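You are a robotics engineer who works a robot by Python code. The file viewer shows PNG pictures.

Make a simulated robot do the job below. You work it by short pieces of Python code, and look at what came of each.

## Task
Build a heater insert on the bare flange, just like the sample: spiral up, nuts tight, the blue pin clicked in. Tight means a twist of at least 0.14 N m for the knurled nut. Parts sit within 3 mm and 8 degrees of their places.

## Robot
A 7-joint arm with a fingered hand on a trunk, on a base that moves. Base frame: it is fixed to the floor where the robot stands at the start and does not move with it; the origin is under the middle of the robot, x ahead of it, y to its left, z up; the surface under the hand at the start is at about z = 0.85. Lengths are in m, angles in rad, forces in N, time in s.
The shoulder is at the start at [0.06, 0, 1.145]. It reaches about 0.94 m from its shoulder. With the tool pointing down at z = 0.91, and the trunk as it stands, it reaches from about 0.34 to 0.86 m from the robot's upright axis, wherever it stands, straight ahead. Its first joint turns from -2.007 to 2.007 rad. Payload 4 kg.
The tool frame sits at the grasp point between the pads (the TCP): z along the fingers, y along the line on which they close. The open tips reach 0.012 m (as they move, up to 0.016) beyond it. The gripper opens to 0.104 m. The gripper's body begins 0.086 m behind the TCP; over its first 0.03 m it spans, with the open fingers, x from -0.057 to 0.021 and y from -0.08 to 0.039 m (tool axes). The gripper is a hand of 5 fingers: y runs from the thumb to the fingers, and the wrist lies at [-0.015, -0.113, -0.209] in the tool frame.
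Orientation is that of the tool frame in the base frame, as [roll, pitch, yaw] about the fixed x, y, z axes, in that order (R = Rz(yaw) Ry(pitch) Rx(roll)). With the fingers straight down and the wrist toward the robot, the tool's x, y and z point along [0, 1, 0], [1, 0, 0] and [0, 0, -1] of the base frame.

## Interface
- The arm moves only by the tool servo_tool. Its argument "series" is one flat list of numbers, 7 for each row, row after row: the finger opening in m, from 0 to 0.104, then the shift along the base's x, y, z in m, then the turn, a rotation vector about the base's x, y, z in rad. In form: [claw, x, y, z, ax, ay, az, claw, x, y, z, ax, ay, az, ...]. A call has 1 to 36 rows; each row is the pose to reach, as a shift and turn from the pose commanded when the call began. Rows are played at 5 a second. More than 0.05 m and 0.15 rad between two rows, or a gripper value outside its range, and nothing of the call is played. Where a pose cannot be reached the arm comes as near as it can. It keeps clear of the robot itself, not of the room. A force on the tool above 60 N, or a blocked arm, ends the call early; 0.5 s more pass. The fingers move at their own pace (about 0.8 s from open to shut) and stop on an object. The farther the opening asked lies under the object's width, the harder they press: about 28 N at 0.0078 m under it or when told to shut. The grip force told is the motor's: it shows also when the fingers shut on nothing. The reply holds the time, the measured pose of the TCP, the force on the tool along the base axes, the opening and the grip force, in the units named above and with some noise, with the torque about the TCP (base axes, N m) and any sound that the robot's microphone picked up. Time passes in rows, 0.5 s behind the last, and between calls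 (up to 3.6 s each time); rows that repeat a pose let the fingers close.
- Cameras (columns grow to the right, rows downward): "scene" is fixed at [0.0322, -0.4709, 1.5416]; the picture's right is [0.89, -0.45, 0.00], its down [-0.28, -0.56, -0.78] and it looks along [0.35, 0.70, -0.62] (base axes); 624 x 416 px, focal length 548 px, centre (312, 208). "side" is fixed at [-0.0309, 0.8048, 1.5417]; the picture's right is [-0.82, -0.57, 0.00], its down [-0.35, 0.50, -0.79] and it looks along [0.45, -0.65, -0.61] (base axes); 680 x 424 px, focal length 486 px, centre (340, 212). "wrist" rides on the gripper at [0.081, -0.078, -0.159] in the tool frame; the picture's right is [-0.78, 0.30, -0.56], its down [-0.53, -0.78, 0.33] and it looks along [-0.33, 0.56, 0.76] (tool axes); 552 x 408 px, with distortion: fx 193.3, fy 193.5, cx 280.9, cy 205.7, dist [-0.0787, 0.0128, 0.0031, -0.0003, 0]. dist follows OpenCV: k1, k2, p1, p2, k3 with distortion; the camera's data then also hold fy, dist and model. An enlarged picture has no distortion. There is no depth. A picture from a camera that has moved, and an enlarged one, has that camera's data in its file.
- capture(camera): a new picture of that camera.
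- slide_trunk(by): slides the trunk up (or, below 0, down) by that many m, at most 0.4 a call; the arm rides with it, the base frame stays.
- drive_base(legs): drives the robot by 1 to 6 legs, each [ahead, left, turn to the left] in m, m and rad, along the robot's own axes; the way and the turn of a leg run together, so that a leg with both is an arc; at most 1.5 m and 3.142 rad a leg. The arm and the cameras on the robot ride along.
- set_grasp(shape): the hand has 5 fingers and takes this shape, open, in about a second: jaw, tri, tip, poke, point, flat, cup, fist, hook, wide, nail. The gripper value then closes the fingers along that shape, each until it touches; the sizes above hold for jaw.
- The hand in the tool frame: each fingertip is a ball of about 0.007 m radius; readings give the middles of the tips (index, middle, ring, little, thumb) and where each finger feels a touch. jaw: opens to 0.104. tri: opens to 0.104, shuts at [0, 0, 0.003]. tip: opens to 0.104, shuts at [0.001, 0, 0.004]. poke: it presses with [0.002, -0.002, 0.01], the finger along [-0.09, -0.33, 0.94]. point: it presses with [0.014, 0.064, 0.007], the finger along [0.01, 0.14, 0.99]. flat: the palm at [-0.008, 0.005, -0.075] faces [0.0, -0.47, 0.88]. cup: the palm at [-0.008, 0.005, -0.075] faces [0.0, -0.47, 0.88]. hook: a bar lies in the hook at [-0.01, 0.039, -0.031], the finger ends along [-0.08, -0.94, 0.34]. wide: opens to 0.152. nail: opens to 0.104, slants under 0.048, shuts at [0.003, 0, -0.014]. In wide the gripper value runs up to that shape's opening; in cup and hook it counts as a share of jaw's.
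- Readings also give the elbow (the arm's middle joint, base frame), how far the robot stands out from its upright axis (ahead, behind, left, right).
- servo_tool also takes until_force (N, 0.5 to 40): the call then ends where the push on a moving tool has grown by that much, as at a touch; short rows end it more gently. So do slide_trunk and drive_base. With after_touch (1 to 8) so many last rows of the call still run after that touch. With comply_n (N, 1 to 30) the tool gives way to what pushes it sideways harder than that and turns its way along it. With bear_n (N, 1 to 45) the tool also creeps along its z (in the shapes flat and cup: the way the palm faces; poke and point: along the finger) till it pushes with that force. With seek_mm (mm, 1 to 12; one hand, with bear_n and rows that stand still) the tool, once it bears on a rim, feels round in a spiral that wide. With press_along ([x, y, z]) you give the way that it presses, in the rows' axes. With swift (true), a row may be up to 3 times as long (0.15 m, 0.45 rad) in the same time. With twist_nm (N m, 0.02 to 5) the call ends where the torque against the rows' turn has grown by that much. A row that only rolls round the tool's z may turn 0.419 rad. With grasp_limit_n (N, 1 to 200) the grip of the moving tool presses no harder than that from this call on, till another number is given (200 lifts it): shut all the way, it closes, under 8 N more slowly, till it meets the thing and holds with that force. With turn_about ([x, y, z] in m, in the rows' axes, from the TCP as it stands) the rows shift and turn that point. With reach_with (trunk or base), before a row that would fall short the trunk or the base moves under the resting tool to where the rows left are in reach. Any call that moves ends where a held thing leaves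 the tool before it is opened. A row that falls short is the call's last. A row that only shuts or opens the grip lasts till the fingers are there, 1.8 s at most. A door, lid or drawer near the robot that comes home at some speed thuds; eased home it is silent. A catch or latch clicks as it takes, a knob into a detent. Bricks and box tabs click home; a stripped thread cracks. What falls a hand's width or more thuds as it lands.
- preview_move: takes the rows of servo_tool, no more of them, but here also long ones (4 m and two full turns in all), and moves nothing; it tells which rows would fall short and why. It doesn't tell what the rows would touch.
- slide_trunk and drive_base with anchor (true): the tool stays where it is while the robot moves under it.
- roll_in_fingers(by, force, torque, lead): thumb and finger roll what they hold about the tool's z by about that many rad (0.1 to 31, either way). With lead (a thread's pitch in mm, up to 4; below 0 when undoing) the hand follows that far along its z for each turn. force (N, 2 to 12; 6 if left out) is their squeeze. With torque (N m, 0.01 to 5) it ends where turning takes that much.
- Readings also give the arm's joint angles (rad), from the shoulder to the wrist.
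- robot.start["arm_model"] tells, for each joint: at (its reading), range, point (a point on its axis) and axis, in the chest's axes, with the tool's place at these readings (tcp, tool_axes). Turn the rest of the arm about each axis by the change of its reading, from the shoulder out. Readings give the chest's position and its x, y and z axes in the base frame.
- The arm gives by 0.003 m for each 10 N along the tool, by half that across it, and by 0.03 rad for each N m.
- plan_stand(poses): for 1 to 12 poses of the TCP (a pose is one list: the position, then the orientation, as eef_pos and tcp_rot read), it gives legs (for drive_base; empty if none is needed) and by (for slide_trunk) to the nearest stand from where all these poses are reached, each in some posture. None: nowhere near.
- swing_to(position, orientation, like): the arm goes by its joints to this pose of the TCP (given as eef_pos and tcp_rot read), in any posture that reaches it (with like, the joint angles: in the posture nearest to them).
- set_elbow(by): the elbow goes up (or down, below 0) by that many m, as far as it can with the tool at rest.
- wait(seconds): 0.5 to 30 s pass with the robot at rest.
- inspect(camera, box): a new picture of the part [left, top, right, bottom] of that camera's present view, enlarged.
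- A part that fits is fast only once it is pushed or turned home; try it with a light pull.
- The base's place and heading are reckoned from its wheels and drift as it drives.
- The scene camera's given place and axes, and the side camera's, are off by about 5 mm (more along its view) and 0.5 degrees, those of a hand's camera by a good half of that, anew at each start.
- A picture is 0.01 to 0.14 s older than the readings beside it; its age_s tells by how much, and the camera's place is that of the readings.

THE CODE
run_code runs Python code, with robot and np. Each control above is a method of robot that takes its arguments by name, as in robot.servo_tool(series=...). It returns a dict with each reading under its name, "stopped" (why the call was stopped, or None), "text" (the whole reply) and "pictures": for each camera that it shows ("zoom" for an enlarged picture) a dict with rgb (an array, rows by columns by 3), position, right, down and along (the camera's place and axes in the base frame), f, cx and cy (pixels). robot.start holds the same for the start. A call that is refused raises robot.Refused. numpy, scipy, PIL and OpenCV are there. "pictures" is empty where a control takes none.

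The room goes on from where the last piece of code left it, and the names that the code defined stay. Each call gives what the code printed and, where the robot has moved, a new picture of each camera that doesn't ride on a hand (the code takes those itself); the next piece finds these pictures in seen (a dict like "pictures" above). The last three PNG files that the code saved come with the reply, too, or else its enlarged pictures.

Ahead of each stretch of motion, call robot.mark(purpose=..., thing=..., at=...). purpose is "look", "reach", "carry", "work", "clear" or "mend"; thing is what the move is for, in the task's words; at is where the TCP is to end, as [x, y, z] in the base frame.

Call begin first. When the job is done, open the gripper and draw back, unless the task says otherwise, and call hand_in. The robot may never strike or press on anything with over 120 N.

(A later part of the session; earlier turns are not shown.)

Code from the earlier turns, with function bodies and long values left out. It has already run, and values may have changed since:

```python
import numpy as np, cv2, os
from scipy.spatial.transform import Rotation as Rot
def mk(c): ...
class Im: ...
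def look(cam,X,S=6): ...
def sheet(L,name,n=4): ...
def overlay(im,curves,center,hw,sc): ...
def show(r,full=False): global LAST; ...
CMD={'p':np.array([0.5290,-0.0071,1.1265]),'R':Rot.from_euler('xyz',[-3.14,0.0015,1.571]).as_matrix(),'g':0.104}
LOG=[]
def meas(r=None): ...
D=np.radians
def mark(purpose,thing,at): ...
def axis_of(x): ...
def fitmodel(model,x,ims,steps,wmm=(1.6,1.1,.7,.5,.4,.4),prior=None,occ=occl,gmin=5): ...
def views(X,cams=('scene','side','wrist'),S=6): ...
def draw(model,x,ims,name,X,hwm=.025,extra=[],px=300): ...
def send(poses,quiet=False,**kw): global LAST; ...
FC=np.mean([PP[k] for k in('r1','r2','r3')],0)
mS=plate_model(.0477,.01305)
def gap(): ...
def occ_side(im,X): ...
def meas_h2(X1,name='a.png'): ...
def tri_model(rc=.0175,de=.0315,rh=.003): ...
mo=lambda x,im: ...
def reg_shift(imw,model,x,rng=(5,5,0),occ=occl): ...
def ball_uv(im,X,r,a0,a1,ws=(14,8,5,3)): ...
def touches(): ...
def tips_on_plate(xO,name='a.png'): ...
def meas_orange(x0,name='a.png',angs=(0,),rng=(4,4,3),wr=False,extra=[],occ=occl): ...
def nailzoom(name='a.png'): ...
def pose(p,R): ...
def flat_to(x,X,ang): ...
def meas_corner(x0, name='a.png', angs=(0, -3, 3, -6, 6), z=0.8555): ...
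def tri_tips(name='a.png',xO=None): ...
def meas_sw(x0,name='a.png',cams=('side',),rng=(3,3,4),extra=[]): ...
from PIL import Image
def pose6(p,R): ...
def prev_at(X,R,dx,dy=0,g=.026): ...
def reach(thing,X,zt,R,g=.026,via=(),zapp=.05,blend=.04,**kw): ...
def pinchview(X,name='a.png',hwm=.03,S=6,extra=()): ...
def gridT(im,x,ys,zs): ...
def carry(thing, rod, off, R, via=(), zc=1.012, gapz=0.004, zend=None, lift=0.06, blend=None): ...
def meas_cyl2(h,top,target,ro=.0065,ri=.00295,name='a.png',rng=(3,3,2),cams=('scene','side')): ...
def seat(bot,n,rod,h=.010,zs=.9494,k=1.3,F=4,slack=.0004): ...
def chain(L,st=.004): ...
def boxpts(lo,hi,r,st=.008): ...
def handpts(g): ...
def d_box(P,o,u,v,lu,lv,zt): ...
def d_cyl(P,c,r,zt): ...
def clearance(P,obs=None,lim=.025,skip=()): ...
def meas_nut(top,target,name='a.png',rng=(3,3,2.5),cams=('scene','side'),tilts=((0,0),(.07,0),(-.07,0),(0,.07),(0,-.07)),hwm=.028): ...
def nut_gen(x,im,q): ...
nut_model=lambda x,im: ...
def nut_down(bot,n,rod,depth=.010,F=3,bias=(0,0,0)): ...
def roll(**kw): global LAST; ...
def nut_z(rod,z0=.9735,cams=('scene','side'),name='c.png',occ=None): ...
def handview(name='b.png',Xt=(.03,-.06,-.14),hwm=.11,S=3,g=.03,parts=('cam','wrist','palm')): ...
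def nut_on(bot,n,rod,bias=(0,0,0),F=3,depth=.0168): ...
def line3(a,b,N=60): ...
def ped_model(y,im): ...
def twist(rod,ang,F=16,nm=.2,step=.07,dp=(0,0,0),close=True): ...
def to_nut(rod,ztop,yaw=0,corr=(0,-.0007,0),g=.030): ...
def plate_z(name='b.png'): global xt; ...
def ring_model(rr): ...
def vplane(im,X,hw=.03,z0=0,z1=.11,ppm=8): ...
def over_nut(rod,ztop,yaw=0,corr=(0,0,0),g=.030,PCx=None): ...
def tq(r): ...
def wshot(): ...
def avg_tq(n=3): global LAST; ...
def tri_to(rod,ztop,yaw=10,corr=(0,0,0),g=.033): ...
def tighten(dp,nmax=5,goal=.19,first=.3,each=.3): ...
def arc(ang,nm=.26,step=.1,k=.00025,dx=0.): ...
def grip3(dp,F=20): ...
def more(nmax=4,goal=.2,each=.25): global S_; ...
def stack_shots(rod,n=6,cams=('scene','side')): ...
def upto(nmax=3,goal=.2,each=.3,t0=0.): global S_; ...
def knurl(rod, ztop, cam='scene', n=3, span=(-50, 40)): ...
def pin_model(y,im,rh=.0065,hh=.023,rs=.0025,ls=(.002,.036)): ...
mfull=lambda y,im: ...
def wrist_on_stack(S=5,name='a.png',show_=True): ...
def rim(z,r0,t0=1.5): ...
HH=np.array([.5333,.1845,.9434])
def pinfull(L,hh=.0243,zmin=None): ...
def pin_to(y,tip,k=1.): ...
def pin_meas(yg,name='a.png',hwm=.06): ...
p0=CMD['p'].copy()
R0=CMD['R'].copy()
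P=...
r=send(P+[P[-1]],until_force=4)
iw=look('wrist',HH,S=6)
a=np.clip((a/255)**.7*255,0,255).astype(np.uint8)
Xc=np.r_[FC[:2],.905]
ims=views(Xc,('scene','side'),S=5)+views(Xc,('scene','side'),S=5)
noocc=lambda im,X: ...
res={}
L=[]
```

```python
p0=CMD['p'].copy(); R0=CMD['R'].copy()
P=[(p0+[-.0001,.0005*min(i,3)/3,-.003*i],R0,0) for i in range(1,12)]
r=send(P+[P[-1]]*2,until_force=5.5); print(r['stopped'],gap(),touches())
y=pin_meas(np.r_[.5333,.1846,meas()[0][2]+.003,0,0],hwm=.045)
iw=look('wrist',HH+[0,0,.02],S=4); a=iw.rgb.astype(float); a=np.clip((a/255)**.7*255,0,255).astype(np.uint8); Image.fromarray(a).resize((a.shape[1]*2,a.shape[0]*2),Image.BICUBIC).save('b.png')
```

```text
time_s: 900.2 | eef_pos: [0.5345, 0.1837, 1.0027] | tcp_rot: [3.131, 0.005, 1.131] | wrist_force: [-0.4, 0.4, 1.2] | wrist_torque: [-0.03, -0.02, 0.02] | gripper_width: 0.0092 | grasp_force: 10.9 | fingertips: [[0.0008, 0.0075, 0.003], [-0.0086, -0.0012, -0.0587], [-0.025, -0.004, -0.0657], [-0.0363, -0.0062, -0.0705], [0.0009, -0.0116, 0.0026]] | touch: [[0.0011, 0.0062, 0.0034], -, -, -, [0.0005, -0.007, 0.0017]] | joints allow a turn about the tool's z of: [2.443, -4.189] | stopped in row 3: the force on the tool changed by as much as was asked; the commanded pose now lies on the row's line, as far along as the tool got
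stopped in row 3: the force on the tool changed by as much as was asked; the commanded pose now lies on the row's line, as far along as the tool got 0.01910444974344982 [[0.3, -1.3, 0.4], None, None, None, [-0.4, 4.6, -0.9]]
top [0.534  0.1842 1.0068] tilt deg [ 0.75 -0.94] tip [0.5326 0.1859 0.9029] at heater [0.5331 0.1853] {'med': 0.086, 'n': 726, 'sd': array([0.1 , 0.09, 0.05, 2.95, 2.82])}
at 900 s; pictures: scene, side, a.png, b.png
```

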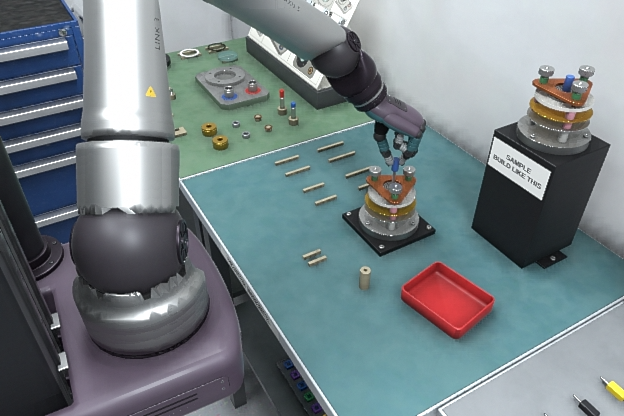

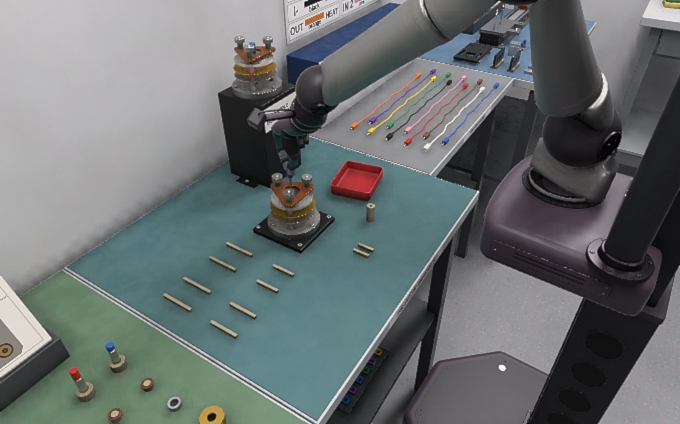

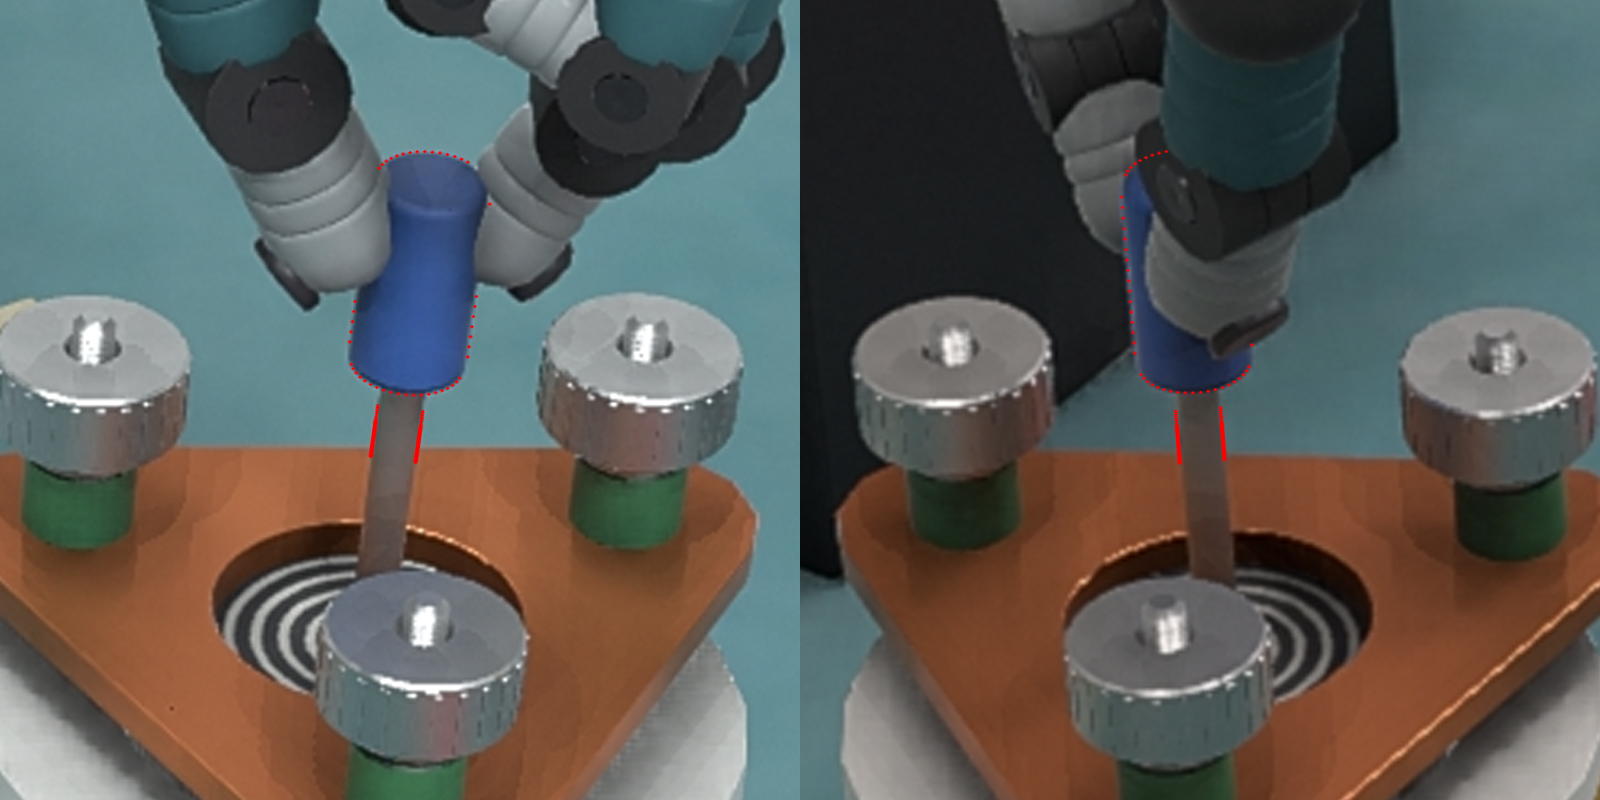

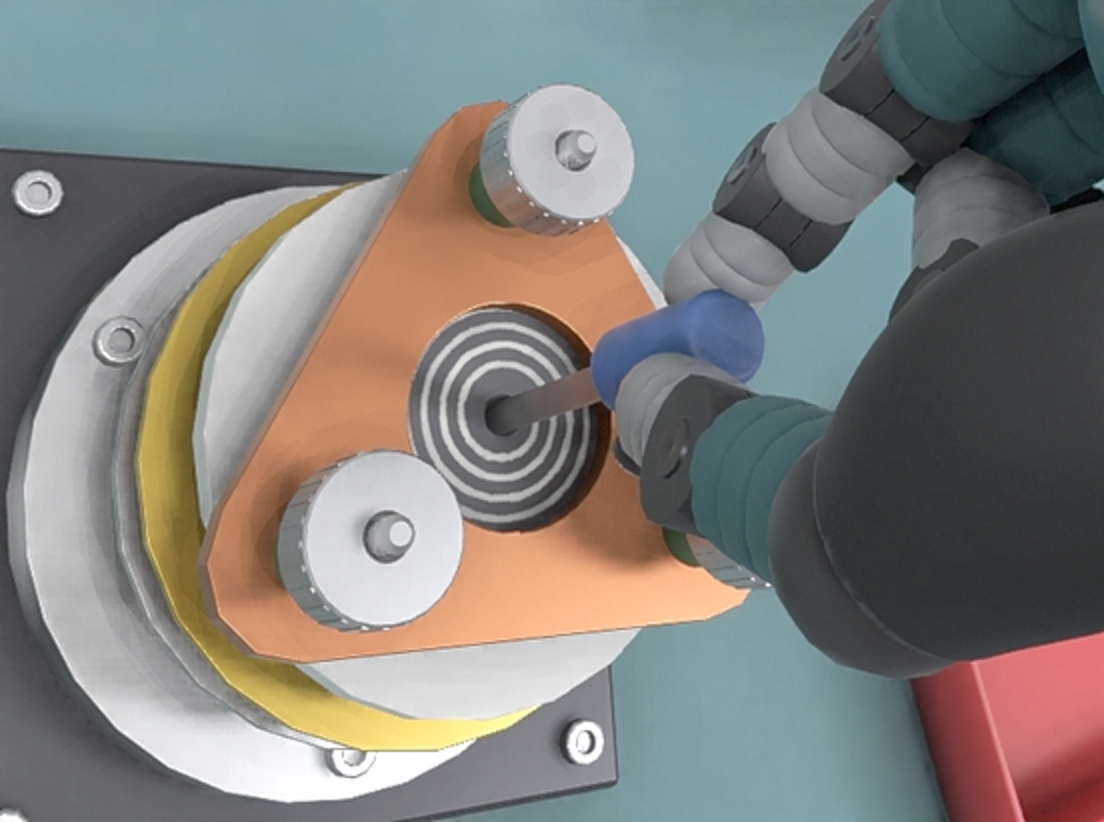

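```python
L=[]
for cam in ('scene','side'):
    p=robot.start['pictures'][cam]; im=Im(cam,p['rgb'],mk(p)); X=np.r_[FC[:2],.91]
    hw=im.c['f']*.075/np.linalg.norm(im.c['p']-X); L.append(overlay(im,[np.array([np.r_[FC[:2],z] for z in(.8764,.9025)])],X,hw,400/hw))
sheet(L,'a.png',2)
Xs=np.array([.7392,.0451,1.11])
ims=views(Xs,('scene','side'),S=6)
L=[]
for im in ims:
    hw=im.c['f']*.05/np.linalg.norm(im.c['p']-Xs); a=overlay(im,[],Xs,hw,450/hw); L.append(np.clip((a/255.)**.6*255,0,255).astype(np.uint8))
sheet(L,'b.png',2)
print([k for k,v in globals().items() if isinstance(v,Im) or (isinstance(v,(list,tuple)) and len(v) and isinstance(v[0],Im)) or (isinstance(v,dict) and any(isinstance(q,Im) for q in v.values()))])
import os; print(os.listdir('.'))
```

```text
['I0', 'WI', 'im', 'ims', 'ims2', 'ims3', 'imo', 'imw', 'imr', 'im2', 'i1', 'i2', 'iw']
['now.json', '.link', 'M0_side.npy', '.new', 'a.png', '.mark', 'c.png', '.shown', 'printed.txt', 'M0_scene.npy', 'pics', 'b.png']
at 900 s; pictures: a.png, b.png
```

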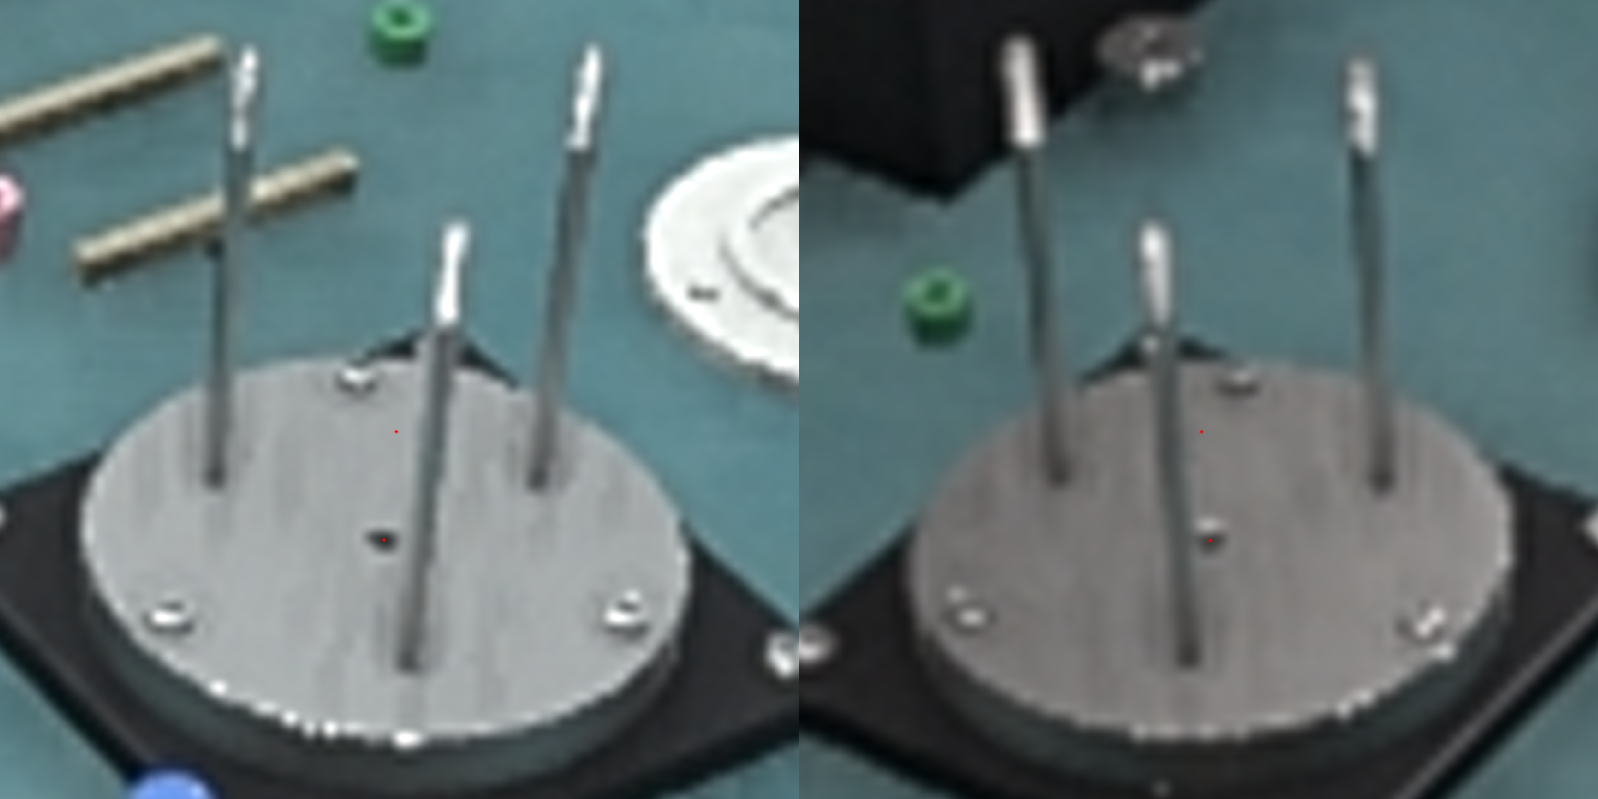

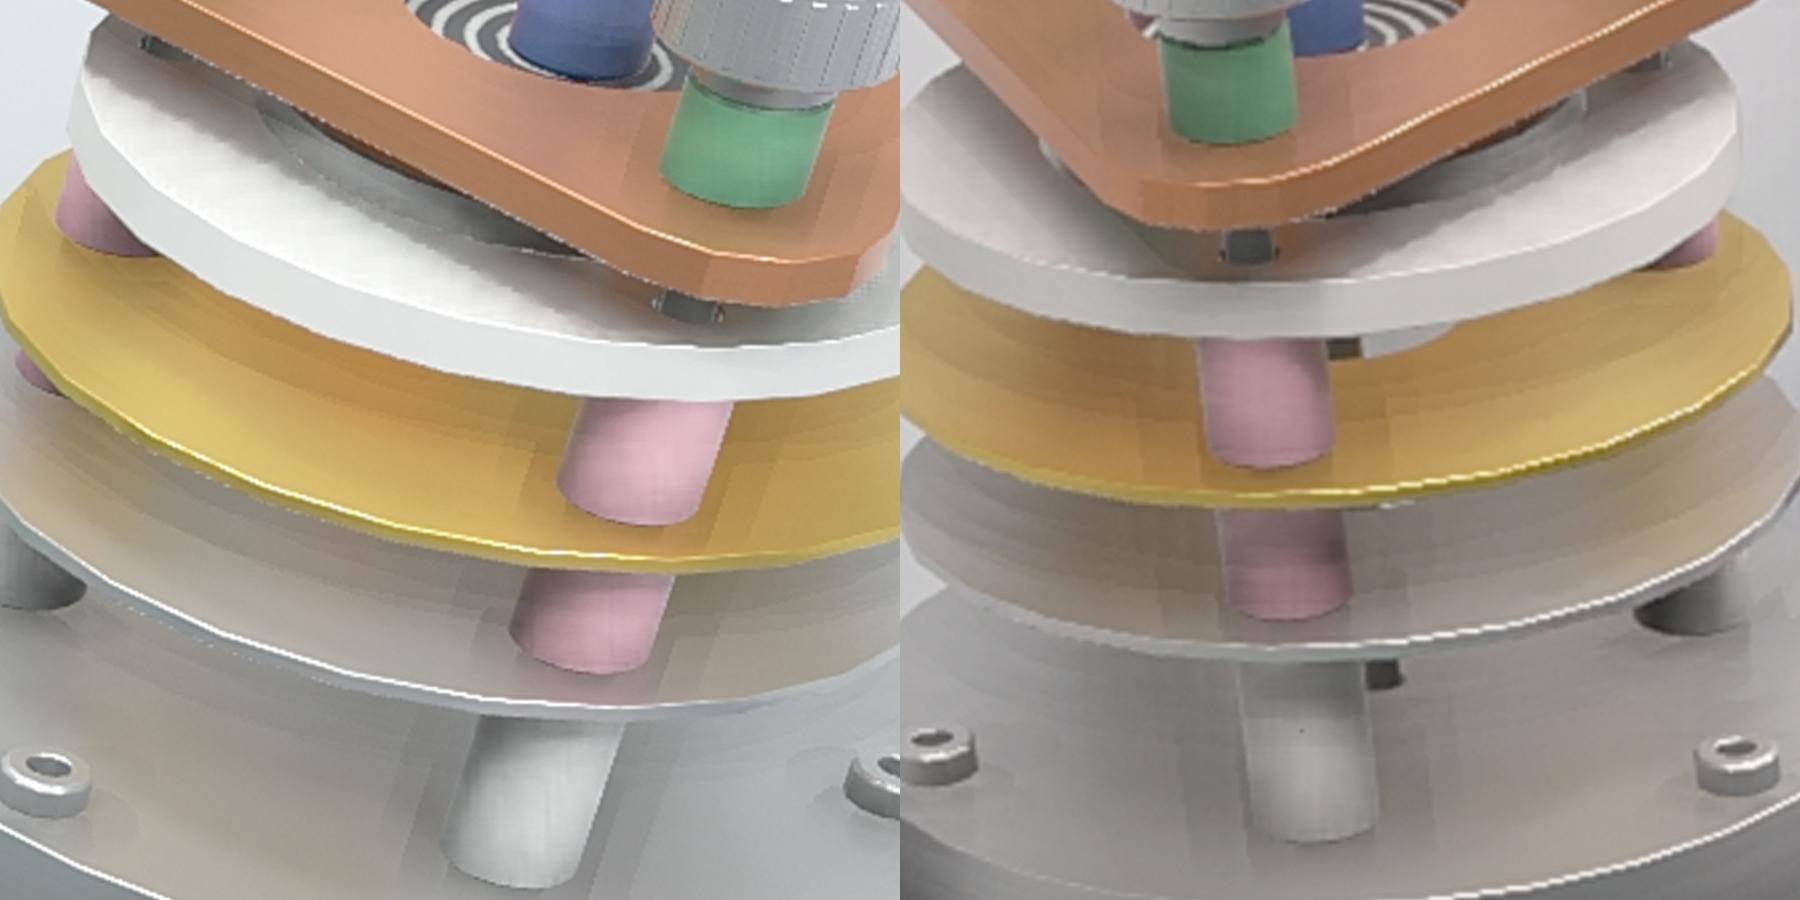

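```python
r=robot.wait(seconds=2); show(r)
iw=look('wrist',HH,S=16); a=iw.rgb.astype(float); a=np.clip((a/255)**.5*255,0,255).astype(np.uint8); Image.fromarray(a).resize((a.shape[1]*2,a.shape[0]*2),Image.BICUBIC).save('b.png')
def pinlong(y,im):
    P_,T_=pin_model(y,im,hh=.0243,ls=(.001,.007))
    X=y[:3]; n=axis_of(y); v=im.c['p']-X; v-=n*(v@n); v/=np.linalg.norm(v); s_=np.cross(n,v)
    hs=np.linspace(.0243+.006,y[2]-.9535,40)
    return np.vstack([P_]+[X+sg*.0025*s_-np.outer(hs,n) for sg in(1,-1)]),np.vstack([T_,np.tile(n,(80,1))])
Xc=np.r_[HH[:2],.98]
ims=sum([views(Xc,('scene','side'),S=6) for _ in range(3)],[])
yy,info=fitmodel(pinlong,y,ims,[1e-3]*3+[.01]*2,wmm=(.8,.6,.4,.3,.3)); n=axis_of(yy)
print('top',np.round(yy[:3],5),'tilt deg',np.round(np.degrees(yy[3:5]),2),'at heater',np.round((yy[:3]-n*(yy[2]-.9434)/n[2])[:2],5),info)
draw(pinlong,yy,ims[:2],'a.png',Xc,hwm=.04,px=400)
```

```text
time_s: 902.2 | eef_pos: [0.5336, 0.1828, 1.0034] | tcp_rot: [3.131, 0.005, 1.131] | wrist_force: [0.4, 0.9, 0.3] | mean force: [0.18, 0.05, -0.1] | wrist_torque: [0.03, 0.01, -0.02] | gripper_width: 0.0076 | grasp_force: 10.9 | fingertips: [[0.001, 0.0066, 0.0027], [-0.0086, -0.0012, -0.0587], [-0.025, -0.004, -0.0657], [-0.0363, -0.0062, -0.0705], [0.0003, -0.01, 0.0016]] | touch: [[0.001, 0.0052, 0.0034], -, -, -, [0.0009, -0.0064, 0.0026]]
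top [0.5333 0.1841 1.0068] tilt deg [ 0.43 -0.59] at heater [0.5329 0.1847] {'med': 0.076, 'n': 994, 'sd': array([0.05, 0.05, 0.04, 1.42, 1.55])}
at 902 s; pictures: scene, side, b.png, a.png
```

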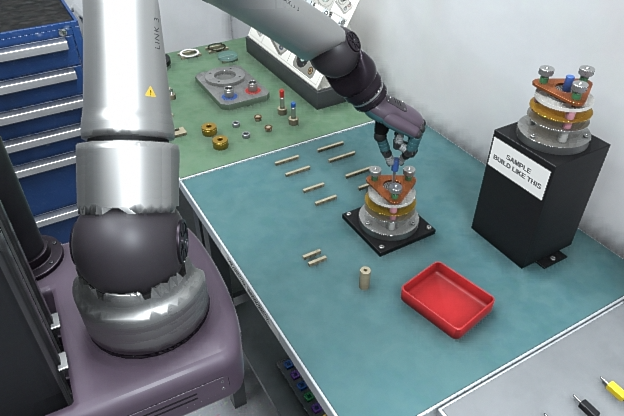

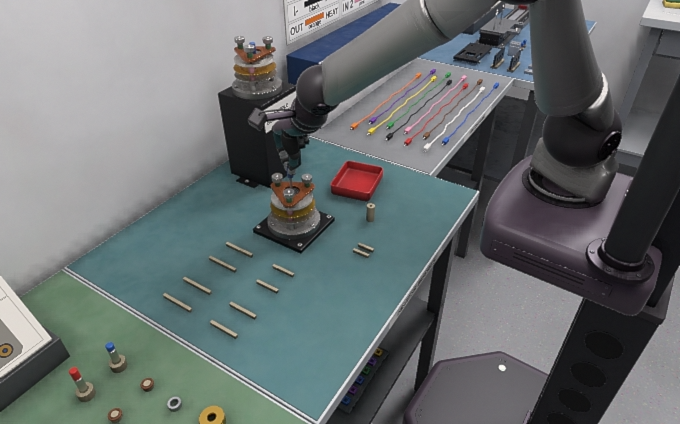

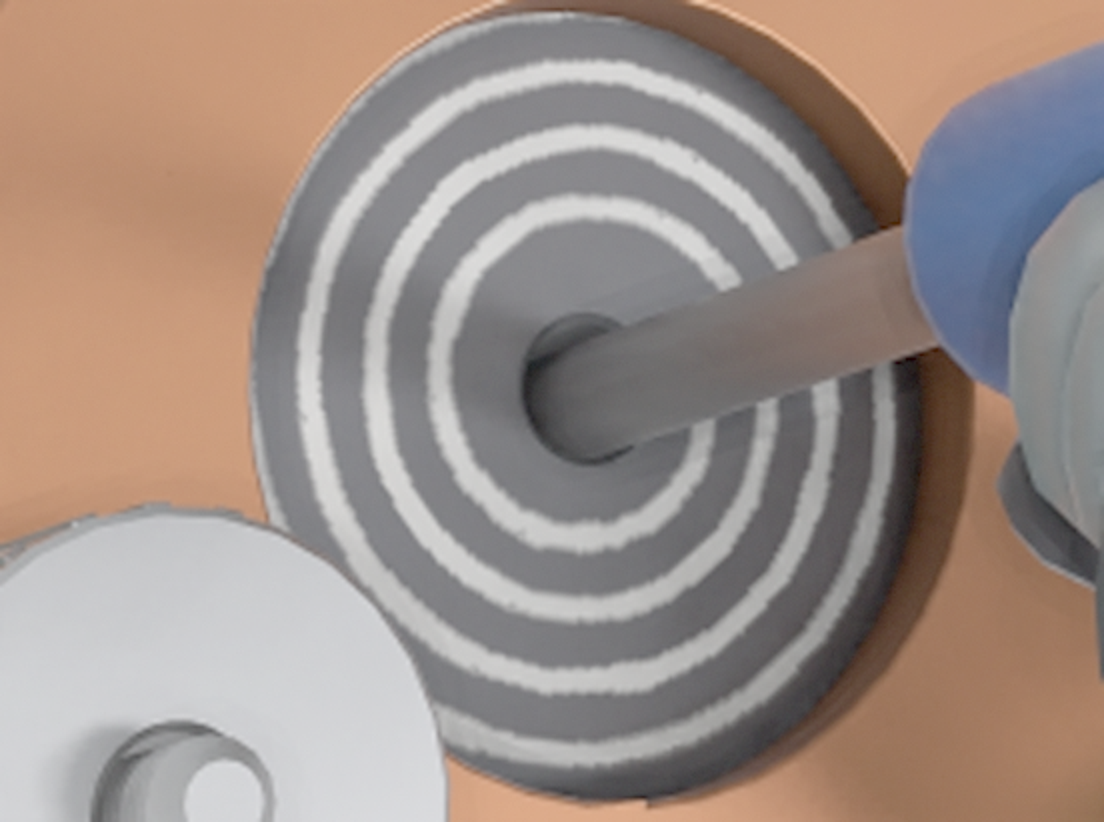

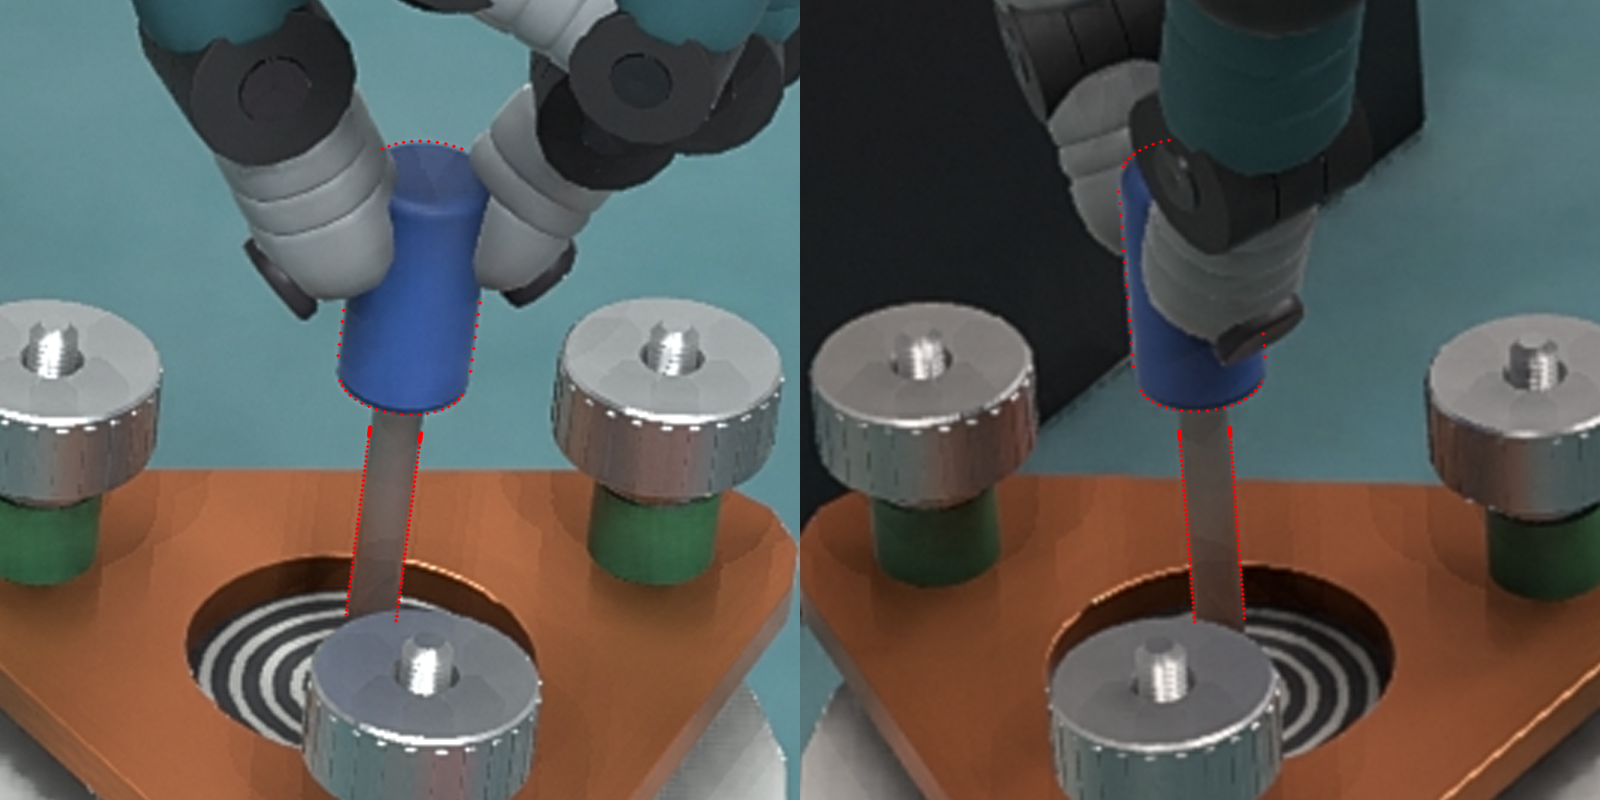

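```python
p0=CMD['p'].copy(); R0=CMD['R'].copy(); print(p0)
mark('work','blue pin',np.r_[p0[:2],.965])
P=[]
N=9
for i in range(1,N+1):
    a=D(-30)+2*np.pi*(i-1)/(N-2); rr=.0012 if i<N-1 else 0
    dR=Rot.from_rotvec([0,0,D(-6)*i/N]).as_matrix(); c=np.r_[.5333,.1841,p0[2]]
    P.append((c+dR@(p0-c)+[rr*np.cos(a),rr*np.sin(a)+.0004,0],dR@R0,0))
r=send(P,bear_n=6,press_along=[0,0,-1]); print(r['stopped'],gap(),touches())
y=pin_meas(np.r_[.5333,.1846,meas()[0][2]+.004,0,0],hwm=.045)
iw=look('wrist',HH+[0,0,.02],S=4); a=iw.rgb.astype(float); a=np.clip((a/255)**.7*255,0,255).astype(np.uint8); Image.fromarray(a).resize((a.shape[1]*2,a.shape[0]*2),Image.BICUBIC).save('b.png')
```

```text
[0.5321 0.183  1.0027]
time_s: 904.3 | eef_pos: [0.5348, 0.1825, 1.0024] | tcp_rot: [3.131, 0.004, 1.031] | wrist_force: [0.4, 0.0, 6.6] | wrist_torque: [0.03, -0.01, -0.02] | gripper_width: 0.0075 | grasp_force: 11.4 | fingertips: [[0.0007, 0.0075, 0.003], [-0.0086, -0.0012, -0.0587], [-0.025, -0.004, -0.0657], [-0.0363, -0.0062, -0.0705], [-0.0004, -0.0085, 0.0013]] | touch: [[0.0012, 0.0063, 0.003], -, -, -, [-0.0002, -0.0071, 0.0017]] | joints allow a turn about the tool's z of: [2.443, -4.363]
None 0.016127616066858735 [[0.5, -1.2, 0.0], None, None, None, [0.2, 1.4, 0.4]]
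top [0.534  0.1845 1.0067] tilt deg [ 0.74 -0.4 ] tip [0.5326 0.1852 0.9027] at heater [0.5332 0.1849] {'med': 0.086, 'n': 732, 'sd': array([0.09, 0.09, 0.05, 2.62, 2.75])}
at 904 s; pictures: scene, side, a.png, b.png
```

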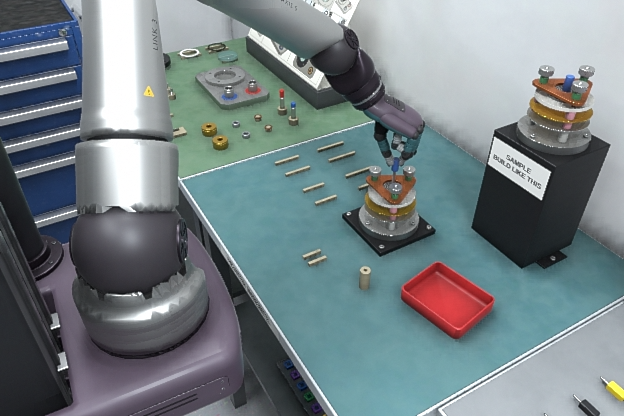

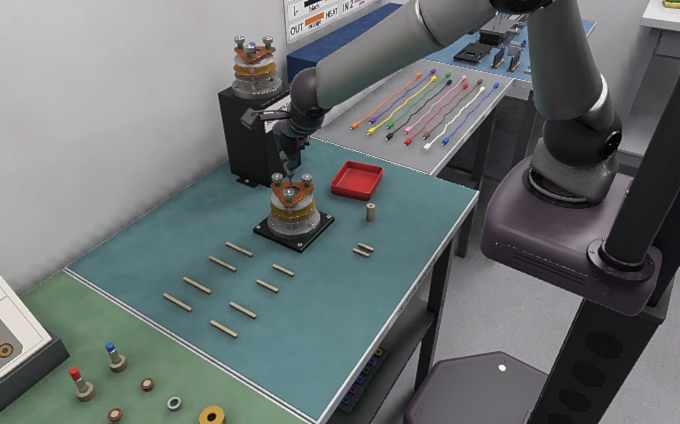

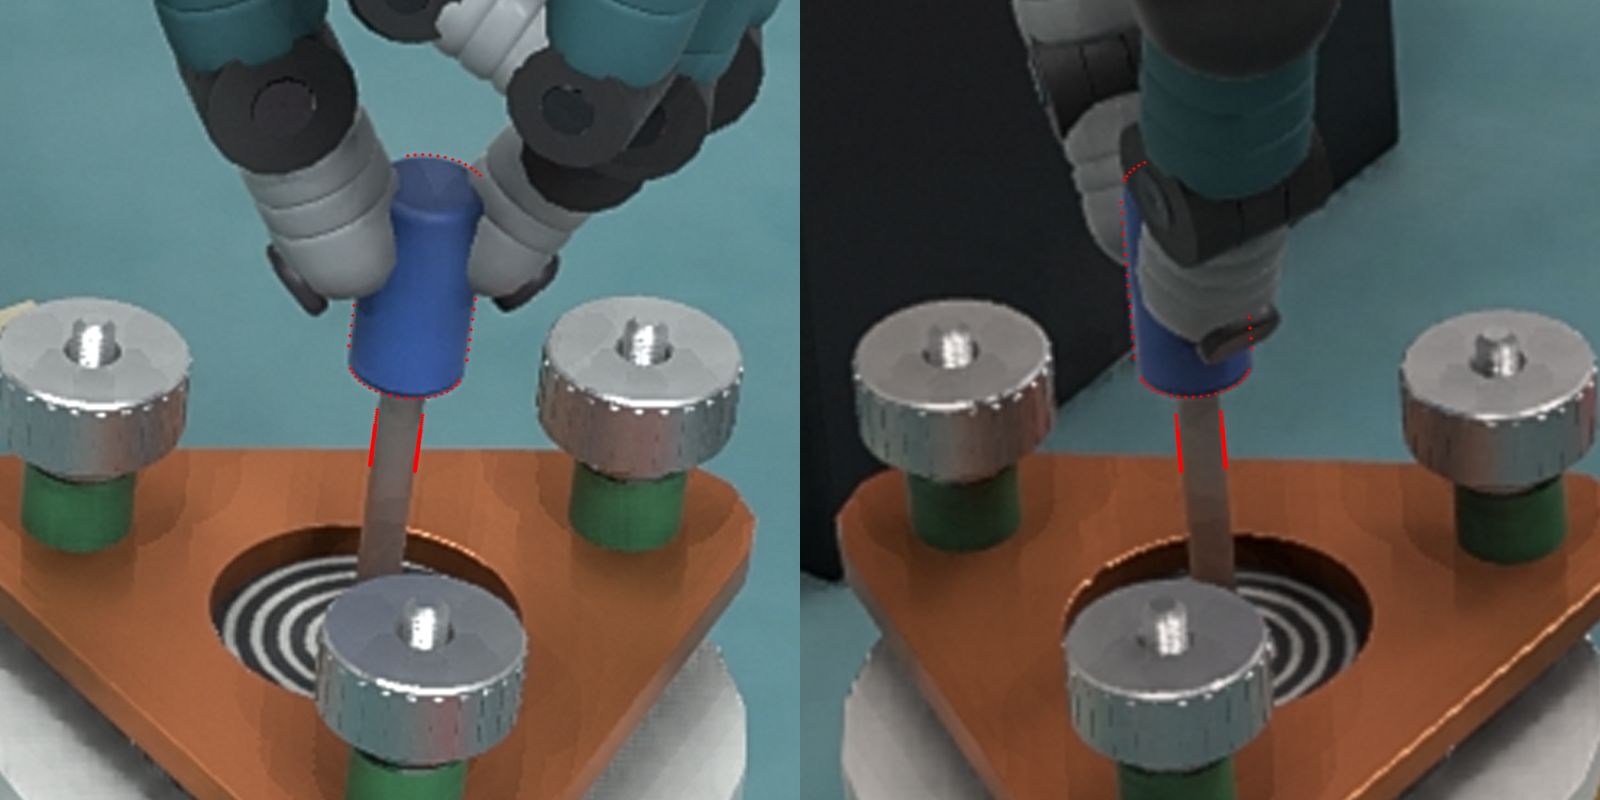

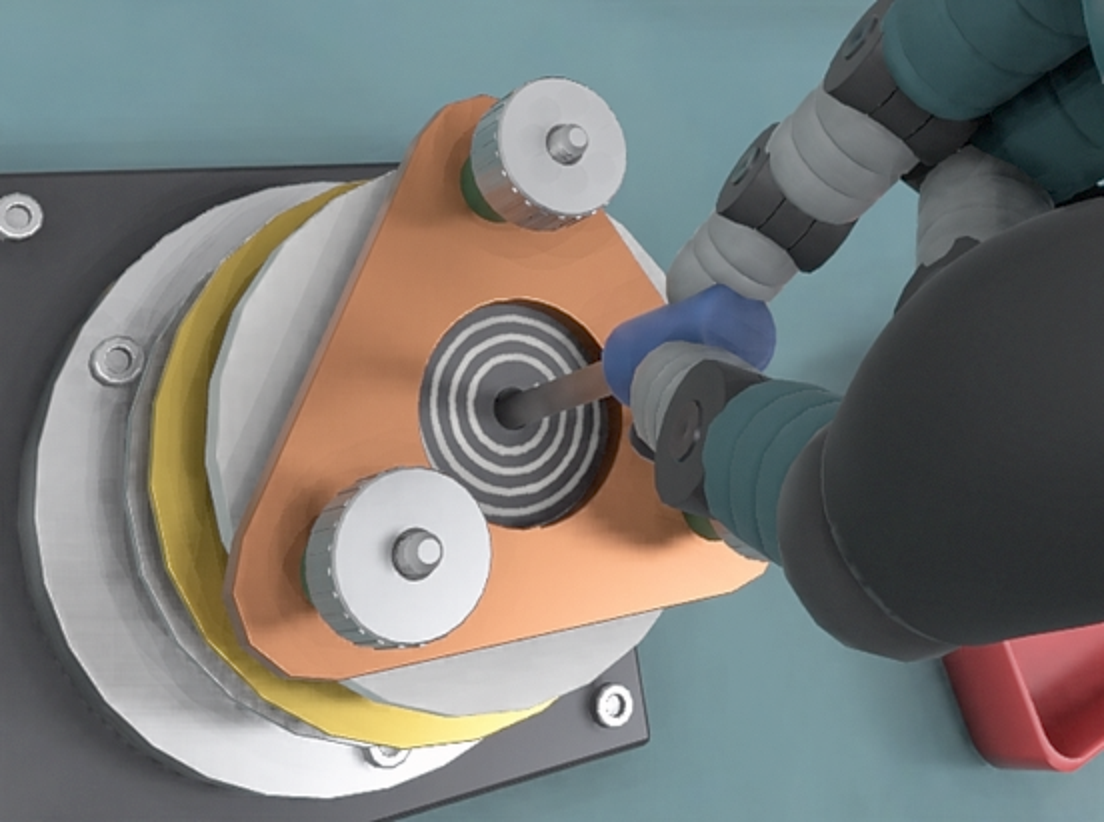

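```python
p0=CMD['p'].copy(); R0=CMD['R'].copy(); print(p0)
mark('mend','blue pin',p0+[0,0,.005])
P=[(p0+[0,0,d],R0,0) for d in (.002,.004,.0055,.0055,.0055,.0055)]
r=send(P); print(r['stopped'],gap(),touches())
def pm(yg,name='a.png',n_=2):
    Xc=np.r_[HH[:2],yg[2]-.026]
    ims=sum([views(Xc,('scene','side'),S=6) for _ in range(n_)],[])
    yy,info=fitmodel(pinlong,yg,ims,[1e-3]*3+[.01]*2,wmm=(1.6,1.1,.8,.6,.4,.3,.3)); n=axis_of(yy)
    print('top',np.round(yy[:3],5),'tilt deg',np.round(np.degrees(yy[3:5]),2),'at heater',np.round((yy[:3]-n*(yy[2]-.9434)/n[2])[:2],5),'at flange',np.round((yy[:3]-n*(yy[2]-.8763)/n[2])[:2],5),info['med'],info['n'])
    draw(pinlong,yy,ims[:2],name,Xc,hwm=.04,px=400); return yy
y=pm(np.r_[.5338,.1845,1.0085,0,0])
def hole_pic(S=16,name='b.png'):
    iw=look('wrist',HH,S=S); a=iw.rgb.astype(float); a=np.clip((a/255)**.5*255,0,255).astype(np.uint8); Image.fromarray(a).resize((a.shape[1]*2,a.shape[0]*2),Image.BICUBIC).save(name)
hole_pic()
```

```text
[0.532  0.1836 1.0006]
time_s: 905.5 | eef_pos: [0.5337, 0.1843, 1.0035] | tcp_rot: [3.131, 0.005, 1.029] | wrist_force: [2.0, -0.1, -4.6] | mean force: [1.92, -0.03, -4.13] | wrist_torque: [-0.01, -0.02, 0.05] | gripper_width: 0.0085 | grasp_force: 10.7 | fingertips: [[0.0007, 0.0075, 0.003], [-0.0086, -0.0012, -0.0587], [-0.025, -0.004, -0.0657], [-0.0363, -0.0062, -0.0705], [0.0009, -0.0093, 0.0016]] | touch: [[0.0013, 0.0063, 0.0025], -, -, -, [0.0014, -0.0071, 0.0018]] | joints allow a turn about the tool's z of: [2.443, -4.363]
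None 0.016859418732566078 [[0.6, -1.2, -0.5], None, None, None, [0.5, 2.2, 0.2]]
top [0.5338 0.1843 1.0069] tilt deg [ 0.71 -0.55] at heater [0.533  0.1849] at flange [0.5322 0.1856] 0.091 658
at 906 s; pictures: scene, side, a.png, b.png
```

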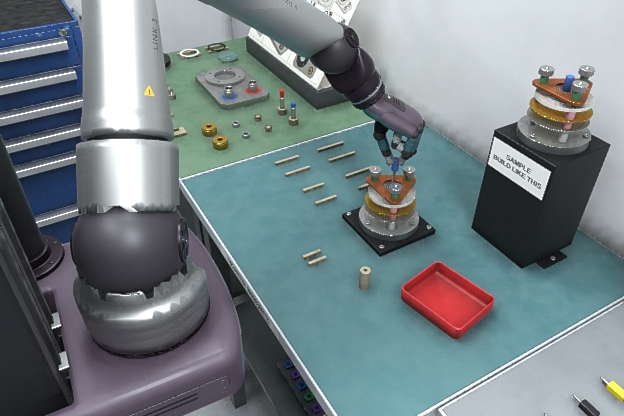

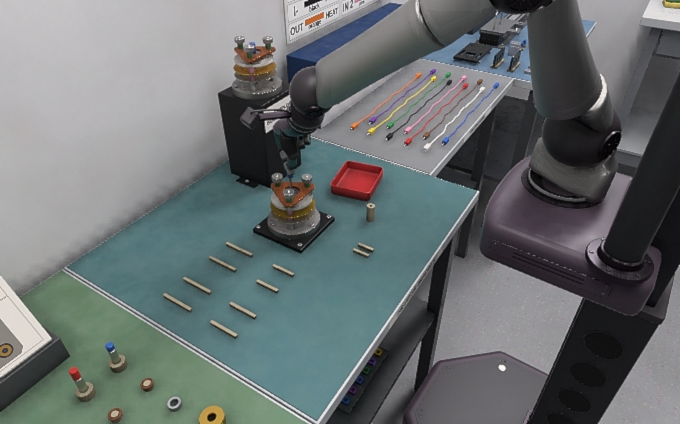

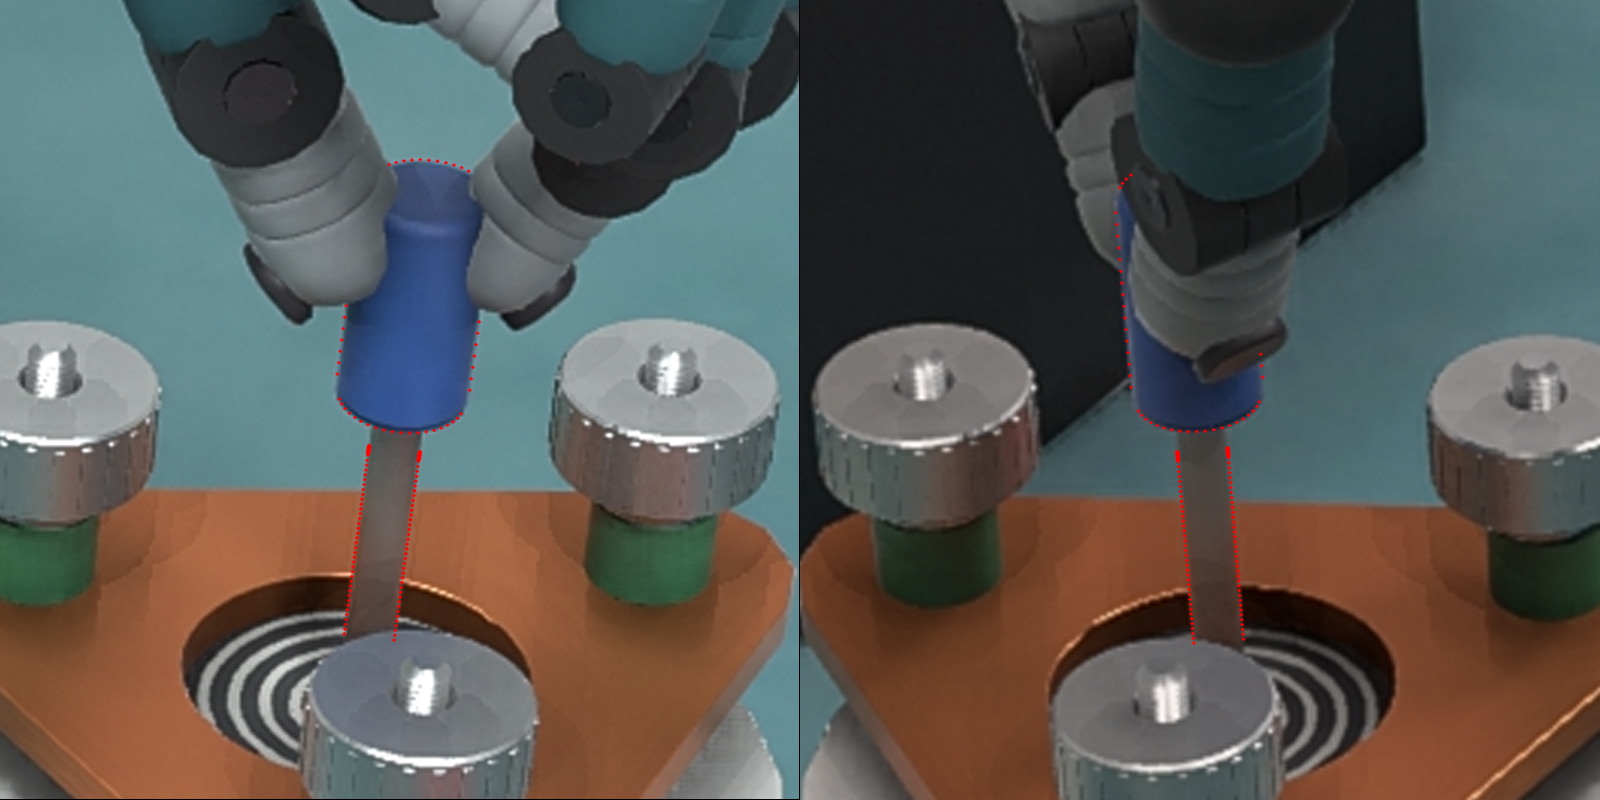

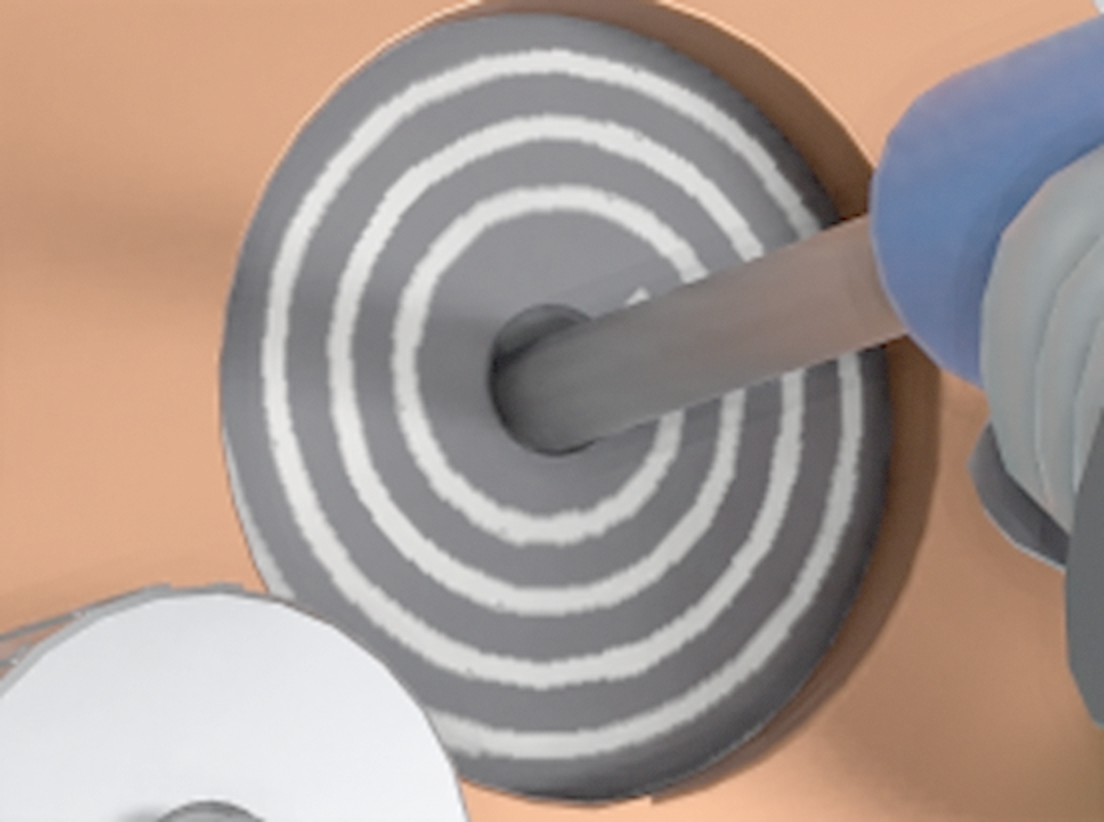

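```python
p0=CMD['p'].copy(); R0=CMD['R'].copy()
mark('mend','blue pin',p0)
r=send([(p0+[.0003,0,-.001],R0,.022)]*2); print(r['stopped'],gap(),touches())
y=pm(np.r_[.5338,.1845,1.0069,0.01,-.01])
hole_pic()
```

```text
time_s: 906.5 | eef_pos: [0.5337, 0.1831, 1.005] | tcp_rot: [3.131, 0.005, 1.029] | wrist_force: [0.3, 0.0, 0.7] | wrist_torque: [0.03, 0.02, 0.01] | gripper_width: 0.0217 | grasp_force: 0.1 | fingertips: [[0.0, 0.0174, 0.0041], [-0.0086, -0.0027, -0.0528], [-0.0246, -0.0044, -0.0603], [-0.0365, -0.0071, -0.0666], [0.0, -0.0173, 0.0018]] | joints allow a turn about the tool's z of: [2.443, -4.363]
None 0.03477614124655005 None
top [0.5339 0.1845 1.0068] tilt deg [ 0.75 -0.43] at heater [0.5331 0.185 ] at flange [0.5322 0.1855] 0.096 720
at 906 s; pictures: scene, side, a.png, b.png
```

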